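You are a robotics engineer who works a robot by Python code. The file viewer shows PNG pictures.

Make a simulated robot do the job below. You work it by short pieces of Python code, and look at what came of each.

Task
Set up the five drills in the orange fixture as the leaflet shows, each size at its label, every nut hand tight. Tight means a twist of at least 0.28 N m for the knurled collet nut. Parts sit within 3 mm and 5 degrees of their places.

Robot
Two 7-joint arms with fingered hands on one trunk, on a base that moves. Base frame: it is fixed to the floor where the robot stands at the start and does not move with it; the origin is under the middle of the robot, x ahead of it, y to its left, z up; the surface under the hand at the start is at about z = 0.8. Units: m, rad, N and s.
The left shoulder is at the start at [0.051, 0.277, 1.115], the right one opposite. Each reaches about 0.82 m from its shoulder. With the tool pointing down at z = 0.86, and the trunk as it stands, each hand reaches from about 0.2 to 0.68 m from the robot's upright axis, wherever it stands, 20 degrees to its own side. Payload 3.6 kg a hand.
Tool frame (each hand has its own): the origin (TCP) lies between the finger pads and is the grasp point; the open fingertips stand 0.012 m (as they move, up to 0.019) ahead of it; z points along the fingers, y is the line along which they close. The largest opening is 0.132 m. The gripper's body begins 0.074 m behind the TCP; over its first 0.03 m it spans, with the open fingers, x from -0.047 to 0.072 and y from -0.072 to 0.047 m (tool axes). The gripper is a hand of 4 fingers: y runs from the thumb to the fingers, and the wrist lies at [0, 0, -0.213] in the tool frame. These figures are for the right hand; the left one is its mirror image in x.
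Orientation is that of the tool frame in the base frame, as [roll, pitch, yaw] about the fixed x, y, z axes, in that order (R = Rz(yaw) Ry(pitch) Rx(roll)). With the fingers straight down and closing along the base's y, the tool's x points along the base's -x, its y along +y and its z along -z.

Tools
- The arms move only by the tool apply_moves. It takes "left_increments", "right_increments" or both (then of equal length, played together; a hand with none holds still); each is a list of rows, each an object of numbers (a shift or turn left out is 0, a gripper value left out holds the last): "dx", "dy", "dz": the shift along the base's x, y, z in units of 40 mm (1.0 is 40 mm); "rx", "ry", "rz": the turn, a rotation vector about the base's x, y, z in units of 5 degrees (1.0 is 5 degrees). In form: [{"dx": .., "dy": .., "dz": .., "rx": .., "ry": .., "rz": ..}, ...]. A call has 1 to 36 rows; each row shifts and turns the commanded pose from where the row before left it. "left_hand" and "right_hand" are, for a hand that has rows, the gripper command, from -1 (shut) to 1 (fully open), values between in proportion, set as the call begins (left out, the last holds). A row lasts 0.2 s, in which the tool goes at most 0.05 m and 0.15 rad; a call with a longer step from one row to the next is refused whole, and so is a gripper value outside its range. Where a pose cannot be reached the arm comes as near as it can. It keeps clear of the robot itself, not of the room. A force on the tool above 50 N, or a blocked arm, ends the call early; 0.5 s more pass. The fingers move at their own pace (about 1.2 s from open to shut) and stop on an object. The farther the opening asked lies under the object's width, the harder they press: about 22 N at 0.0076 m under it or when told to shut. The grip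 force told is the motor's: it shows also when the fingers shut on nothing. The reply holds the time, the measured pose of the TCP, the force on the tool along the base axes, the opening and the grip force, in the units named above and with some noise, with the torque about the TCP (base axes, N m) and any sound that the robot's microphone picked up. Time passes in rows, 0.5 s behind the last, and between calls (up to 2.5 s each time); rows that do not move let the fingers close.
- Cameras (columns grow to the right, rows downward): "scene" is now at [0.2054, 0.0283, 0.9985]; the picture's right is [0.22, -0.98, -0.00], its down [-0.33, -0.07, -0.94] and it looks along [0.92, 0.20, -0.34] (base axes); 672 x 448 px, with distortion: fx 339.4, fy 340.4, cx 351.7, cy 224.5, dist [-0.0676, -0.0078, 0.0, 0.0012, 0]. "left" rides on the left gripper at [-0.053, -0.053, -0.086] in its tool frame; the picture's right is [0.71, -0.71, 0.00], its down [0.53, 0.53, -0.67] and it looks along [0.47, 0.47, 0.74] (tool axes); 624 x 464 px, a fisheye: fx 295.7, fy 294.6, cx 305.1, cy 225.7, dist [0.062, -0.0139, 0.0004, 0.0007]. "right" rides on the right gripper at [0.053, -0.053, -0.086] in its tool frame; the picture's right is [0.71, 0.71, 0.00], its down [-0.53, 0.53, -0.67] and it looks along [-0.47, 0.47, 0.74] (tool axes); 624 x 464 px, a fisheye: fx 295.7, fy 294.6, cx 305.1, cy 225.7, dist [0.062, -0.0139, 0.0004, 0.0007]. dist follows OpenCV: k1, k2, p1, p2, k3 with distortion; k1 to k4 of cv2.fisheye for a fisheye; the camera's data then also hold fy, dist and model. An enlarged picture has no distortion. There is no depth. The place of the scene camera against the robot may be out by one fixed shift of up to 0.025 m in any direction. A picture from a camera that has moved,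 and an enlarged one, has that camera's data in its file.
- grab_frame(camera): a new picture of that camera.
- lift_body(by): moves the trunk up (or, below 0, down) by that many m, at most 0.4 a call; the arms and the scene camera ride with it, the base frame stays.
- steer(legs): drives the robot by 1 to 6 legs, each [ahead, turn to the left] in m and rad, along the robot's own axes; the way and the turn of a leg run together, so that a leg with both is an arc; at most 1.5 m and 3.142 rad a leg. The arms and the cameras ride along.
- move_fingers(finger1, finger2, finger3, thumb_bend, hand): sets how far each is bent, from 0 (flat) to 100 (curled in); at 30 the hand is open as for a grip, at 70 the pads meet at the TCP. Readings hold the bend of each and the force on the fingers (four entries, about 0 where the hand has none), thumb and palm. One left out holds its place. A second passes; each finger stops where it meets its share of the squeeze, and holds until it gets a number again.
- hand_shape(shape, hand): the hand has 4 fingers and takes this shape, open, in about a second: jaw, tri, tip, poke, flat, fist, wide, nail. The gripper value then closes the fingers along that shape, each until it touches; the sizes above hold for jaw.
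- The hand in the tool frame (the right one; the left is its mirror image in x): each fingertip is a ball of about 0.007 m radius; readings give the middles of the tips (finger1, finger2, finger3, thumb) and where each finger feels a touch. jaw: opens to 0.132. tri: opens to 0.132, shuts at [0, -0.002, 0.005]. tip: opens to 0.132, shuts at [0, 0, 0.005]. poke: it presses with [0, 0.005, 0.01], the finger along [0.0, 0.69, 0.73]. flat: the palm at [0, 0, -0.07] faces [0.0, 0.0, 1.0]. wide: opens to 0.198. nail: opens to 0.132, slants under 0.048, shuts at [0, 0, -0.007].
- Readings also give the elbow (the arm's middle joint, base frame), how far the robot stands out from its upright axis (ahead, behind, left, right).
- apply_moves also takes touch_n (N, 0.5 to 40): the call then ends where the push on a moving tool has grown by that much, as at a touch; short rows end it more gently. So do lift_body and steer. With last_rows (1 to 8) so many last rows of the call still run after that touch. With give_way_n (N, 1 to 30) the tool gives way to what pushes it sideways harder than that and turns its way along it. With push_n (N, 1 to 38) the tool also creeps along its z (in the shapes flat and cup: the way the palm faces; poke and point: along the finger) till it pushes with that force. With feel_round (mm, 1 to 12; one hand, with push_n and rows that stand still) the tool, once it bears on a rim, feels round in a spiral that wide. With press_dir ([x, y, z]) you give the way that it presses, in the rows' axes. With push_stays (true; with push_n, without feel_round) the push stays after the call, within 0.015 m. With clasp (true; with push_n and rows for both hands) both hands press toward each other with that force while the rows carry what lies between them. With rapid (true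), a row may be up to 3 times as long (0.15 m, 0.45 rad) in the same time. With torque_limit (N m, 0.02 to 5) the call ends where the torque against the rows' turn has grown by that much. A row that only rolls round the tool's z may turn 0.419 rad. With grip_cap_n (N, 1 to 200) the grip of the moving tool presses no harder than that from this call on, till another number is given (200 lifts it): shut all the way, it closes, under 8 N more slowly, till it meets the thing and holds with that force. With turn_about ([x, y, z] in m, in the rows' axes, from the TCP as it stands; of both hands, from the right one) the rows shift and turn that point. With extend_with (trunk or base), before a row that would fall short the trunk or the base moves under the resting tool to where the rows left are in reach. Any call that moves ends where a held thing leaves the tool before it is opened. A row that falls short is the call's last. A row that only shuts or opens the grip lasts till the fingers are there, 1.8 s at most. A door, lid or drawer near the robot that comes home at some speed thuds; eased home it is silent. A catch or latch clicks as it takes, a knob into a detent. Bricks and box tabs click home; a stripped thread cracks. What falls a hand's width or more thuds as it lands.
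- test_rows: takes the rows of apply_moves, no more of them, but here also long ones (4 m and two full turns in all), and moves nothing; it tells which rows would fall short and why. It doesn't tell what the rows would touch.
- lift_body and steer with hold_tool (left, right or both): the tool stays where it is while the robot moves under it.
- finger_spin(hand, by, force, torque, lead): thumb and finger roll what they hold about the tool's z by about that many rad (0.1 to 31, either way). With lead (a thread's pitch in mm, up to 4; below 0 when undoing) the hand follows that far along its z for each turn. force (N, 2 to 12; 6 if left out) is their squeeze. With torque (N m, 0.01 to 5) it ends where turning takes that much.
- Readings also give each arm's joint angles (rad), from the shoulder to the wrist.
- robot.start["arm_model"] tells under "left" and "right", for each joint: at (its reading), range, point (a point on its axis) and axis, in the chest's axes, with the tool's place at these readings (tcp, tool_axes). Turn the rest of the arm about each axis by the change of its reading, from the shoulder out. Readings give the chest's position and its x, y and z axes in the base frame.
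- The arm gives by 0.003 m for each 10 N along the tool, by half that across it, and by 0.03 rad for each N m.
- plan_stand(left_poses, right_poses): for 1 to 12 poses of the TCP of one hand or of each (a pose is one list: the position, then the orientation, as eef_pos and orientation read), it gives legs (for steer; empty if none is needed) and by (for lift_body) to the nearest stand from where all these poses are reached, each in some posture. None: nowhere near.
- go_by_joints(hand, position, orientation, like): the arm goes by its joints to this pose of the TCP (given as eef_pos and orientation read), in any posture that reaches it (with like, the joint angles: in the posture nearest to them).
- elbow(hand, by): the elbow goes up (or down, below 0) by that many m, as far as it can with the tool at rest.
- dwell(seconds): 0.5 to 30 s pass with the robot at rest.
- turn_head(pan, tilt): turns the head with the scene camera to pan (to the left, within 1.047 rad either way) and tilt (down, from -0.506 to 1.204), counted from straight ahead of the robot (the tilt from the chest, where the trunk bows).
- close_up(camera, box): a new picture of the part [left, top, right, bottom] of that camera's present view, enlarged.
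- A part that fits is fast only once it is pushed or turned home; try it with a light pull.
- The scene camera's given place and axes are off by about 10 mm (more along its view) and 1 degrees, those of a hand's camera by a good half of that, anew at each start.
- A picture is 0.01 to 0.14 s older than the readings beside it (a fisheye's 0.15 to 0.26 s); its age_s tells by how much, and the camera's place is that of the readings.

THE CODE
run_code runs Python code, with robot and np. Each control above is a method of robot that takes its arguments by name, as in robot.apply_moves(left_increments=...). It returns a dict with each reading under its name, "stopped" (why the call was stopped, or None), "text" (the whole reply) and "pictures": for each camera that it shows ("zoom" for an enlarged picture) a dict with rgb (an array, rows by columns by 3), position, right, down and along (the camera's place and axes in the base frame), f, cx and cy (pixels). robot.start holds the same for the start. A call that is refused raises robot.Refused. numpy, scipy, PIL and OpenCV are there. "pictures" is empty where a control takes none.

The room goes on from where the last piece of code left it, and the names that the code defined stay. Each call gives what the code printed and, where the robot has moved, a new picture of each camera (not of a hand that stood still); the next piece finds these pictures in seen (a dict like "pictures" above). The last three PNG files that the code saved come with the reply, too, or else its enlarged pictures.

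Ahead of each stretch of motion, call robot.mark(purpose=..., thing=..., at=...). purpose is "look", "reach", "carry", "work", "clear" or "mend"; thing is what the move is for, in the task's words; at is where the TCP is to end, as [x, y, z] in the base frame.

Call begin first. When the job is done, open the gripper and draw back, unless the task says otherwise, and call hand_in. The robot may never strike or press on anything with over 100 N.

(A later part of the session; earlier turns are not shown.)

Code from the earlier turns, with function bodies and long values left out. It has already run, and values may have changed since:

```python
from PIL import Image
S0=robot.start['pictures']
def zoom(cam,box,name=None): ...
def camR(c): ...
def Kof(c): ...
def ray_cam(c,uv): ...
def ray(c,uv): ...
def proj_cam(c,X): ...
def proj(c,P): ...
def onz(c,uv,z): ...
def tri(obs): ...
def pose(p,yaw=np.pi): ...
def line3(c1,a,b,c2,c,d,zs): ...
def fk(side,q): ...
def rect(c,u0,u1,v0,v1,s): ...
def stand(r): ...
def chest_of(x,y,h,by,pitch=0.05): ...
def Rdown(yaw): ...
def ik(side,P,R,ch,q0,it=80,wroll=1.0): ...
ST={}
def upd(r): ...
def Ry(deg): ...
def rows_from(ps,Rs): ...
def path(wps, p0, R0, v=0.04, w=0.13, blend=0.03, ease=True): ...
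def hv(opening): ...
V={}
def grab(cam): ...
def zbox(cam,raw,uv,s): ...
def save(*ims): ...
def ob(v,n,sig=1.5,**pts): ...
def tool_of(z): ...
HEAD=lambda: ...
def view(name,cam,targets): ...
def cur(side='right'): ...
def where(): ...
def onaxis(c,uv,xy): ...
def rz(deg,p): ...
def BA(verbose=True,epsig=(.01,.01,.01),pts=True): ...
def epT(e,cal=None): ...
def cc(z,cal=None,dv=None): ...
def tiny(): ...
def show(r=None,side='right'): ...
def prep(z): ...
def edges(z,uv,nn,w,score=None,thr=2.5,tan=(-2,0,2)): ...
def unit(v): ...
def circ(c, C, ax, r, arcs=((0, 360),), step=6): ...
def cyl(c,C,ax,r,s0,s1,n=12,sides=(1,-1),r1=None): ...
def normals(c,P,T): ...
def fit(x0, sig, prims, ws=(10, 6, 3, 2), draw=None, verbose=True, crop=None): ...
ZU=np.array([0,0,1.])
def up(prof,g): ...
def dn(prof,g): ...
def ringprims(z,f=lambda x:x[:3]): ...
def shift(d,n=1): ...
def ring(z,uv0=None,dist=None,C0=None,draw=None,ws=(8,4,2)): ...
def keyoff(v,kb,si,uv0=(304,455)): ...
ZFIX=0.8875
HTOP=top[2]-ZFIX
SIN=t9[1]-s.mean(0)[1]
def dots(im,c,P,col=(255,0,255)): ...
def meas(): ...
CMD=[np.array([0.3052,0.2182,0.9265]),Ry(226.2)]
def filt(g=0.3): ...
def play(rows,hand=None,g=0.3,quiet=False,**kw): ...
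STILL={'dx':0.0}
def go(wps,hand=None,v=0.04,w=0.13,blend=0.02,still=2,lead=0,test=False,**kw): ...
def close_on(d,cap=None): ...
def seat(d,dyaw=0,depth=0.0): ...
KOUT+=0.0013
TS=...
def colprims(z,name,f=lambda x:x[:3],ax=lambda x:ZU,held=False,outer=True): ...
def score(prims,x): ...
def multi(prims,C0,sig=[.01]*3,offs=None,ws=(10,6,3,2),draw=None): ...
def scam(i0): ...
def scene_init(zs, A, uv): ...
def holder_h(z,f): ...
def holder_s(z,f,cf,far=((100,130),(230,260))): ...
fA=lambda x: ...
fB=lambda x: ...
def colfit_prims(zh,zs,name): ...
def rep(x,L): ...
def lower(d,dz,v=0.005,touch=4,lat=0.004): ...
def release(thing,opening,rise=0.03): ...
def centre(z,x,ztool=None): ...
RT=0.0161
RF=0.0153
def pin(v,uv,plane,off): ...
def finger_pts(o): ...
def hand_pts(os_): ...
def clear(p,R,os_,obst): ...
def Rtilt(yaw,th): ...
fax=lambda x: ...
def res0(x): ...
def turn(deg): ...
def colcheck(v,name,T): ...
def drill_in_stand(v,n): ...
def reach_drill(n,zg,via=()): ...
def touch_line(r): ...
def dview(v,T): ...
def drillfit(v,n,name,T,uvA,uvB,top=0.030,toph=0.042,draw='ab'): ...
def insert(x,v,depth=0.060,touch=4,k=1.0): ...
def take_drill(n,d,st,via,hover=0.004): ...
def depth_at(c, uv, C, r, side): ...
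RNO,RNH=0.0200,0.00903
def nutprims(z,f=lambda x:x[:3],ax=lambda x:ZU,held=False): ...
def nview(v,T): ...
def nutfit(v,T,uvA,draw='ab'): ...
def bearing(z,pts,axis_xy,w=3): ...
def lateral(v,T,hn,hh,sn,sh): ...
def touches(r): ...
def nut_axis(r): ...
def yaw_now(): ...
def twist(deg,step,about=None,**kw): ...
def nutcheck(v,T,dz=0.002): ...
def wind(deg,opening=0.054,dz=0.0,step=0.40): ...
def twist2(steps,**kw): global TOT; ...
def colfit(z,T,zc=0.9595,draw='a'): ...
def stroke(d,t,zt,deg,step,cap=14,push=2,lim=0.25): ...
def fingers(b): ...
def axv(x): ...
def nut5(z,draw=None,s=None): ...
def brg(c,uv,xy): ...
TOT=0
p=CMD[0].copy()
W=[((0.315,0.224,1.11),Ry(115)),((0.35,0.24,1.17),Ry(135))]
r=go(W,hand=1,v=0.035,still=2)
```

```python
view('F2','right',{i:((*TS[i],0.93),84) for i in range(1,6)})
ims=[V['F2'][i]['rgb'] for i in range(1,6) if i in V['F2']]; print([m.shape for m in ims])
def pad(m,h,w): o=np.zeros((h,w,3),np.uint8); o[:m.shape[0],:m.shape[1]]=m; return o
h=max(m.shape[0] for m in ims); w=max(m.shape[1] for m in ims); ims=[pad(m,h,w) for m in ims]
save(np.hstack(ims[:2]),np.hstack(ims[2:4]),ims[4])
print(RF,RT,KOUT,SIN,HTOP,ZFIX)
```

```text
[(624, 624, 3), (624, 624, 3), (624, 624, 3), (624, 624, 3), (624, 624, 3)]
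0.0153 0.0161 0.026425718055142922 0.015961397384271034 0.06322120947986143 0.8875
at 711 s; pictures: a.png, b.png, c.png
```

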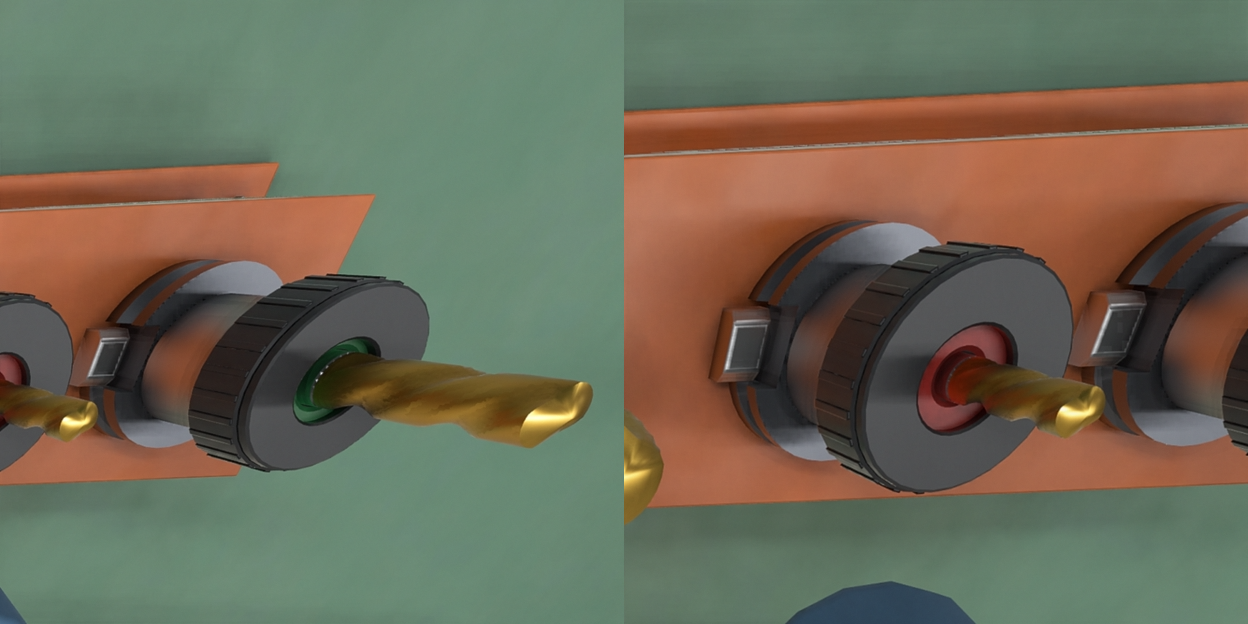

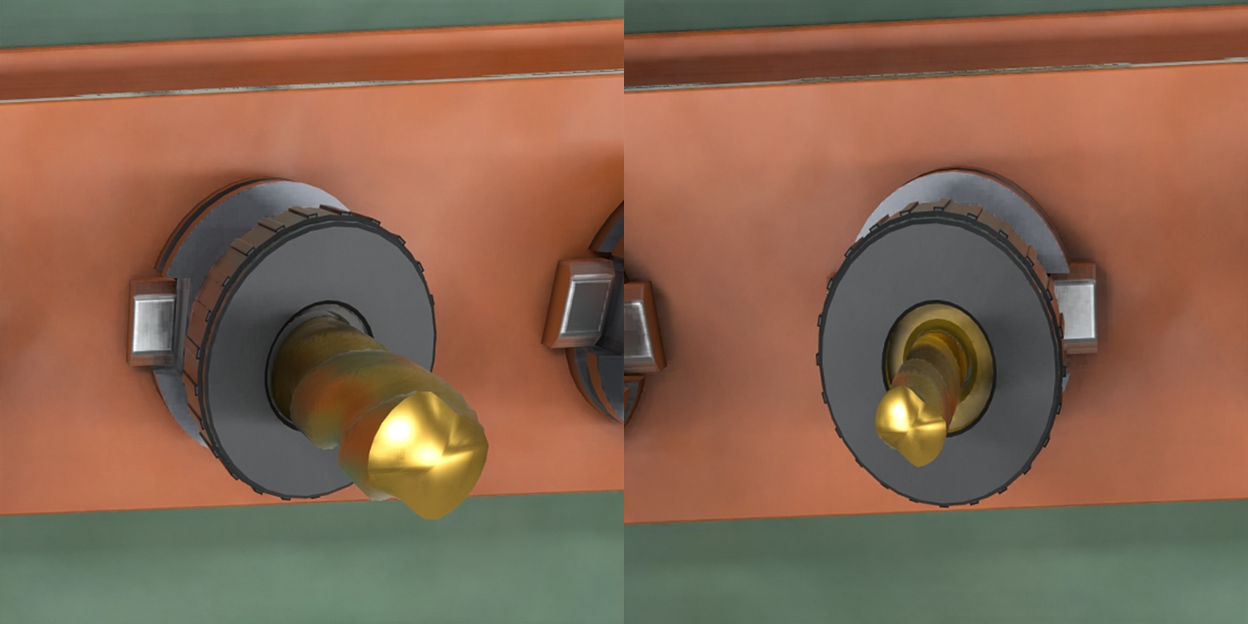

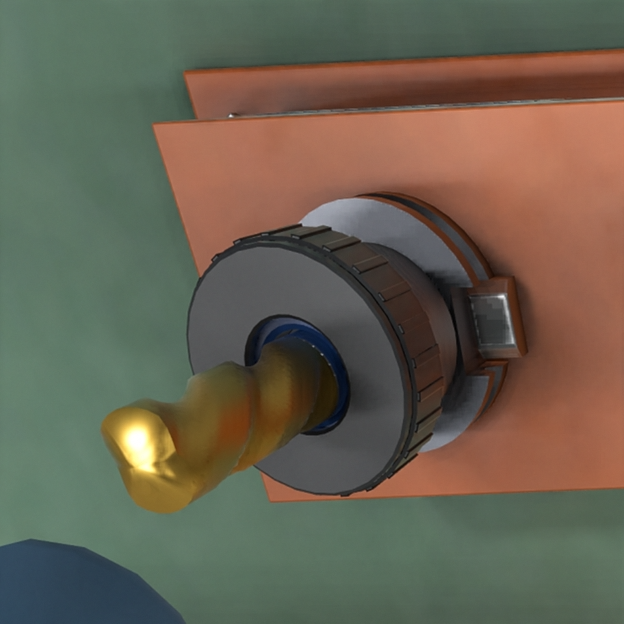

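```python
tips={1:(562,410),2:(1085-624,408),3:(443,452),4:(912-624,430),5:(135,455)}; cen={1:(335,378),2:(968-624,378),3:(322,362),4:(940-624,368),5:(298,372)}
tz={1:1.0275,2:1.0068,3:1.0437,4:1.0165,5:1.0357}; out=[]
for i in range(1,6):
    z=V['F2'][i]; c=cc(z); C0=onz(c,cen[i],0.9608)
    pr=[(z,lambda x,c:circ(c,x[:3],ZU,RNO,arcs=((95,150),(210,266)),step=3)),(z,lambda x,c:circ(c,x[:3],ZU,RNO,arcs=((-30,31),),step=3)),(z,lambda x,c:circ(c,x[:3],ZU,0.0095,arcs=((-100,101),),step=6))]
    x=multi(pr,C0,sig=[.003,.003,.002],offs=((0,0),(0,6),(0,-6),(6,0),(-6,0))); tp=onz(c,tips[i],tz[i])
    print(i,'nut',np.round(x*1000,1),'vs station',np.round((x[:2]-TS[i])*1000,1),'tip offset mm',np.round((tp[:2]-x[:2])*1000,1),'lean deg',round(np.degrees(np.linalg.norm(tp[:2]-x[:2])/(tz[i]-0.961)),1))
view('F3','scene',{'l':((115,215),250)}); save(V['F3']['l'],S0['rgb'] if isinstance(S0,dict) and 'rgb' in S0 else V['F3']['raw']['rgb'])
print(ST['left_opening'],ST['right_opening'],ST['left_eef_pos'])
```

```text
fit: n 93 of 93 med 0.25 inl 0.86
1 nut [298.3 490.7 960.5] vs station [-0.3  0.9] tip offset mm [-1.8 -4.5] lean deg 4.1
   fit: n 93 of 93 med 0.43 inl 0.83
2 nut [301.1 403.9 956.1] vs station [0.1 4.1] tip offset mm [-1.5 -4.1] lean deg 5.4
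   fit: n 92 of 93 med 0.3 inl 0.89
3 nut [302.6 309.7 961.4] vs station [-0.8 -0.1] tip offset mm [-0.6 -0.1] lean deg 0.4
   fit: n 93 of 93 med 0.55 inl 0.76
4 nut [304.3 220.3 965. ] vs station [-1.5  0.4] tip offset mm [ 0.4 -0. ] lean deg 0.4
   fit: n 93 of 93 med 0.27 inl 0.91
5 nut [306.8 130.2 961.5] vs station [-1.4  0.3] tip offset mm [-0.6  1.5] lean deg 1.2
0.1318 0.1312 [0.156, 0.5699, 1.1804]
at 711 s; pictures: a.png, b.png
```

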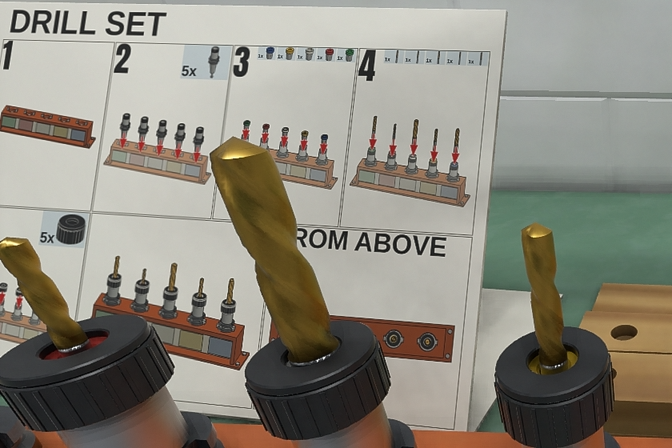

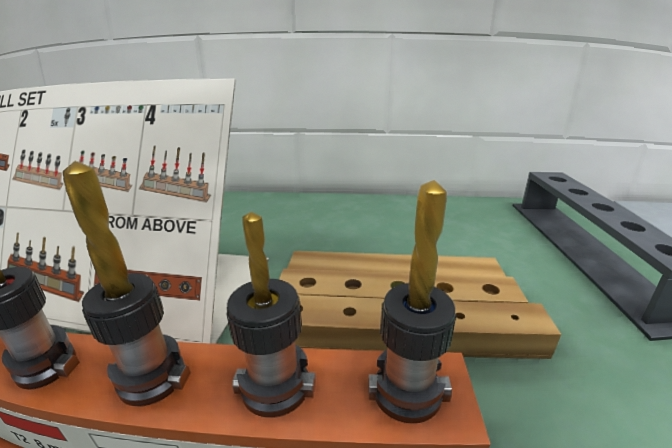

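```python
raw=V['St4a']['raw']; print([k for k in V if k.startswith(('Rt3','Rt5','St2','Scam','Rn3'))])
def crop(raw,uv,s=70,k=6):
    x0,y0=int(max(0,uv[0]-s)),int(max(0,uv[1]-s)); im=raw['rgb'][y0:y0+2*s,x0:x0+2*s]; print('origin',x0,y0,'scale',k)
    return np.array(Image.fromarray(im).resize((im.shape[1]*k,im.shape[0]*k),Image.BICUBIC))
save(crop(V['Scam']['raw'],(140,225),s=90,k=5),crop(V['Rt3d']['raw'],(85,270),s=85,k=5))
```

```text
['Scam', 'St2a', 'St2b', 'St2c', 'St2d', 'St2e', 'St2f', 'St2g', 'St2h', 'Rn3', 'Rn3b', 'Rt5a', 'Rt5b', 'Rt5c', 'Rt5d', 'Rt5e', 'Rt5f', 'Rt5g', 'Rt5h', 'Rt5i', 'Rt5j', 'Rt5m', 'Rt5n', 'Rt3a', 'Rt3a2', 'Rt3b', 'Rt3c', 'Rt3d', 'Rt3e', 'Rt3f', 'Rt3g', 'Rt3h', 'Rt3i', 'Rt3j', 'Rt3k', 'Rt3l', 'Rt3m', 'Rt3n', 'Rt3o']
origin 50 135 scale 5
origin 0 185 scale 5
at 711 s; pictures: a.png, b.png
```

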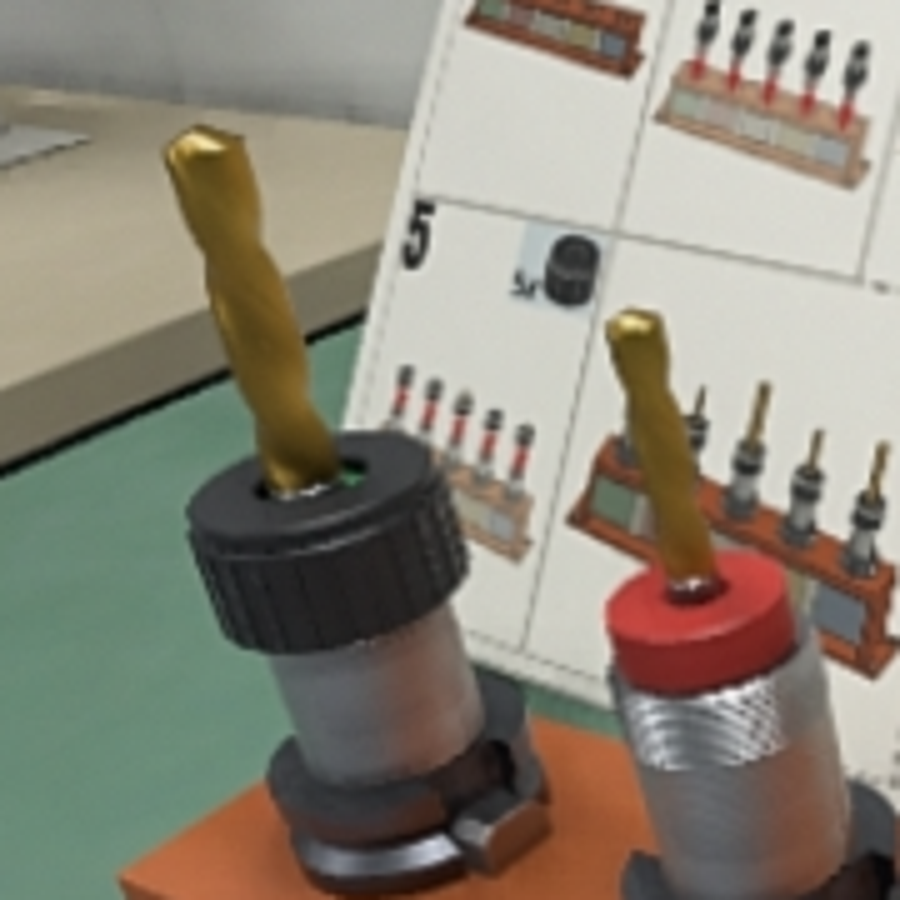

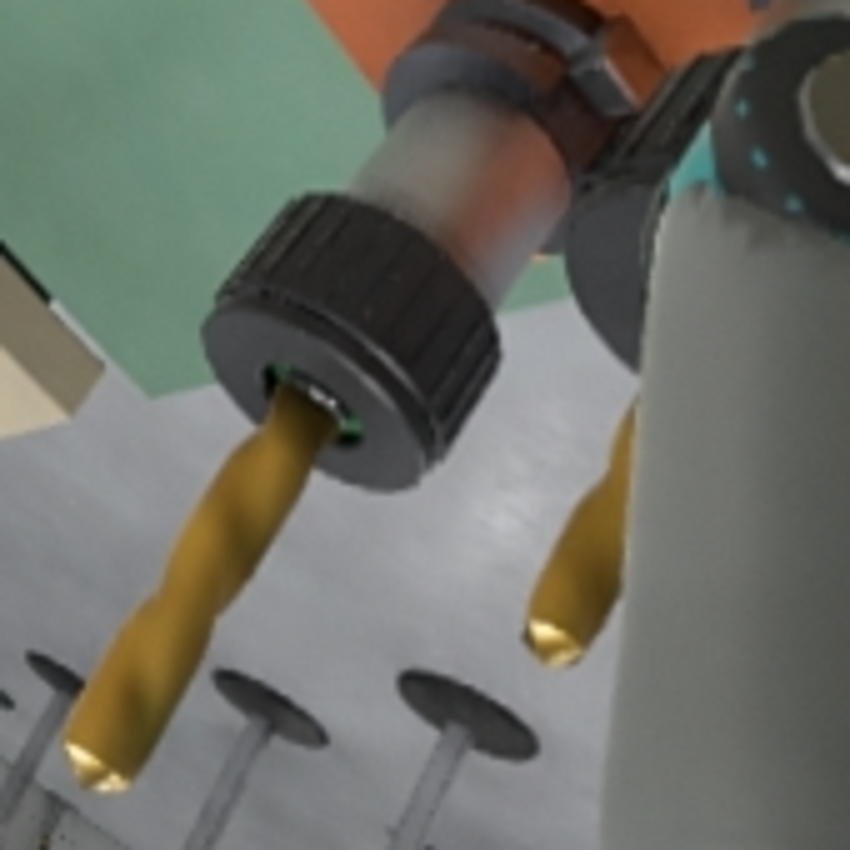

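```python
def lat(c,tip,cen,T):
    u=unit(T-c['position'][:2]); return np.array([-u[1],u[0]]),brg(c,tip,T)-brg(c,cen,T)
A=[];B=[]
for c,tip,ce in ((cc(V['Scam']['raw']),(50+202/5-.4,135+140/5-.4),(50+314/5-.4,135+483/5-.4)),(cc(V['Rt3d']['raw']),(96/5-.4,185+772/5-.4),(315/5-.4,185+403/5-.4)),(cc(V['F2'][1]),tips[1],(337,381))):
    n,b=lat(c,tip,ce,TS[1]); A.append(n); B.append(b); print(np.round(n,2),round(b*1000,2))
o=np.linalg.lstsq(np.array(A),np.array(B),rcond=None)[0]; print('T1 tip offset',o*1000,'deg',np.degrees(np.linalg.norm(o)/0.064))
A=[];B=[]
for c,tip,ce in ((cc(V['F1']['a']),(42,13),(108,119)),(cc(V['F2'][2]),tips[2],cen[2])):
    n,b=lat(c,tip,ce,TS[2]); A.append(n); B.append(b); print(np.round(n,2),round(b*1000,2))
o=np.linalg.lstsq(np.array(A),np.array(B),rcond=None)[0]; print('T2 tip offset',o*1000,'deg',np.degrees(np.linalg.norm(o)/0.045))
tiny()
```

```text
[-0.87  0.49] 0.67
[-0.93 -0.36] 0.69
[-0.99  0.13] 0.99
T1 tip offset [-0.8414  0.0678] deg 0.7556805346816193
[-0.85  0.52] -0.16
[-0.98  0.22] 0.26
T2 tip offset [-0.5351 -1.1899] deg 1.6611824948576794
at 711 s; pictures: t.png
```

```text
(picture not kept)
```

Request:
hand_in()

```text
Handed in.
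```

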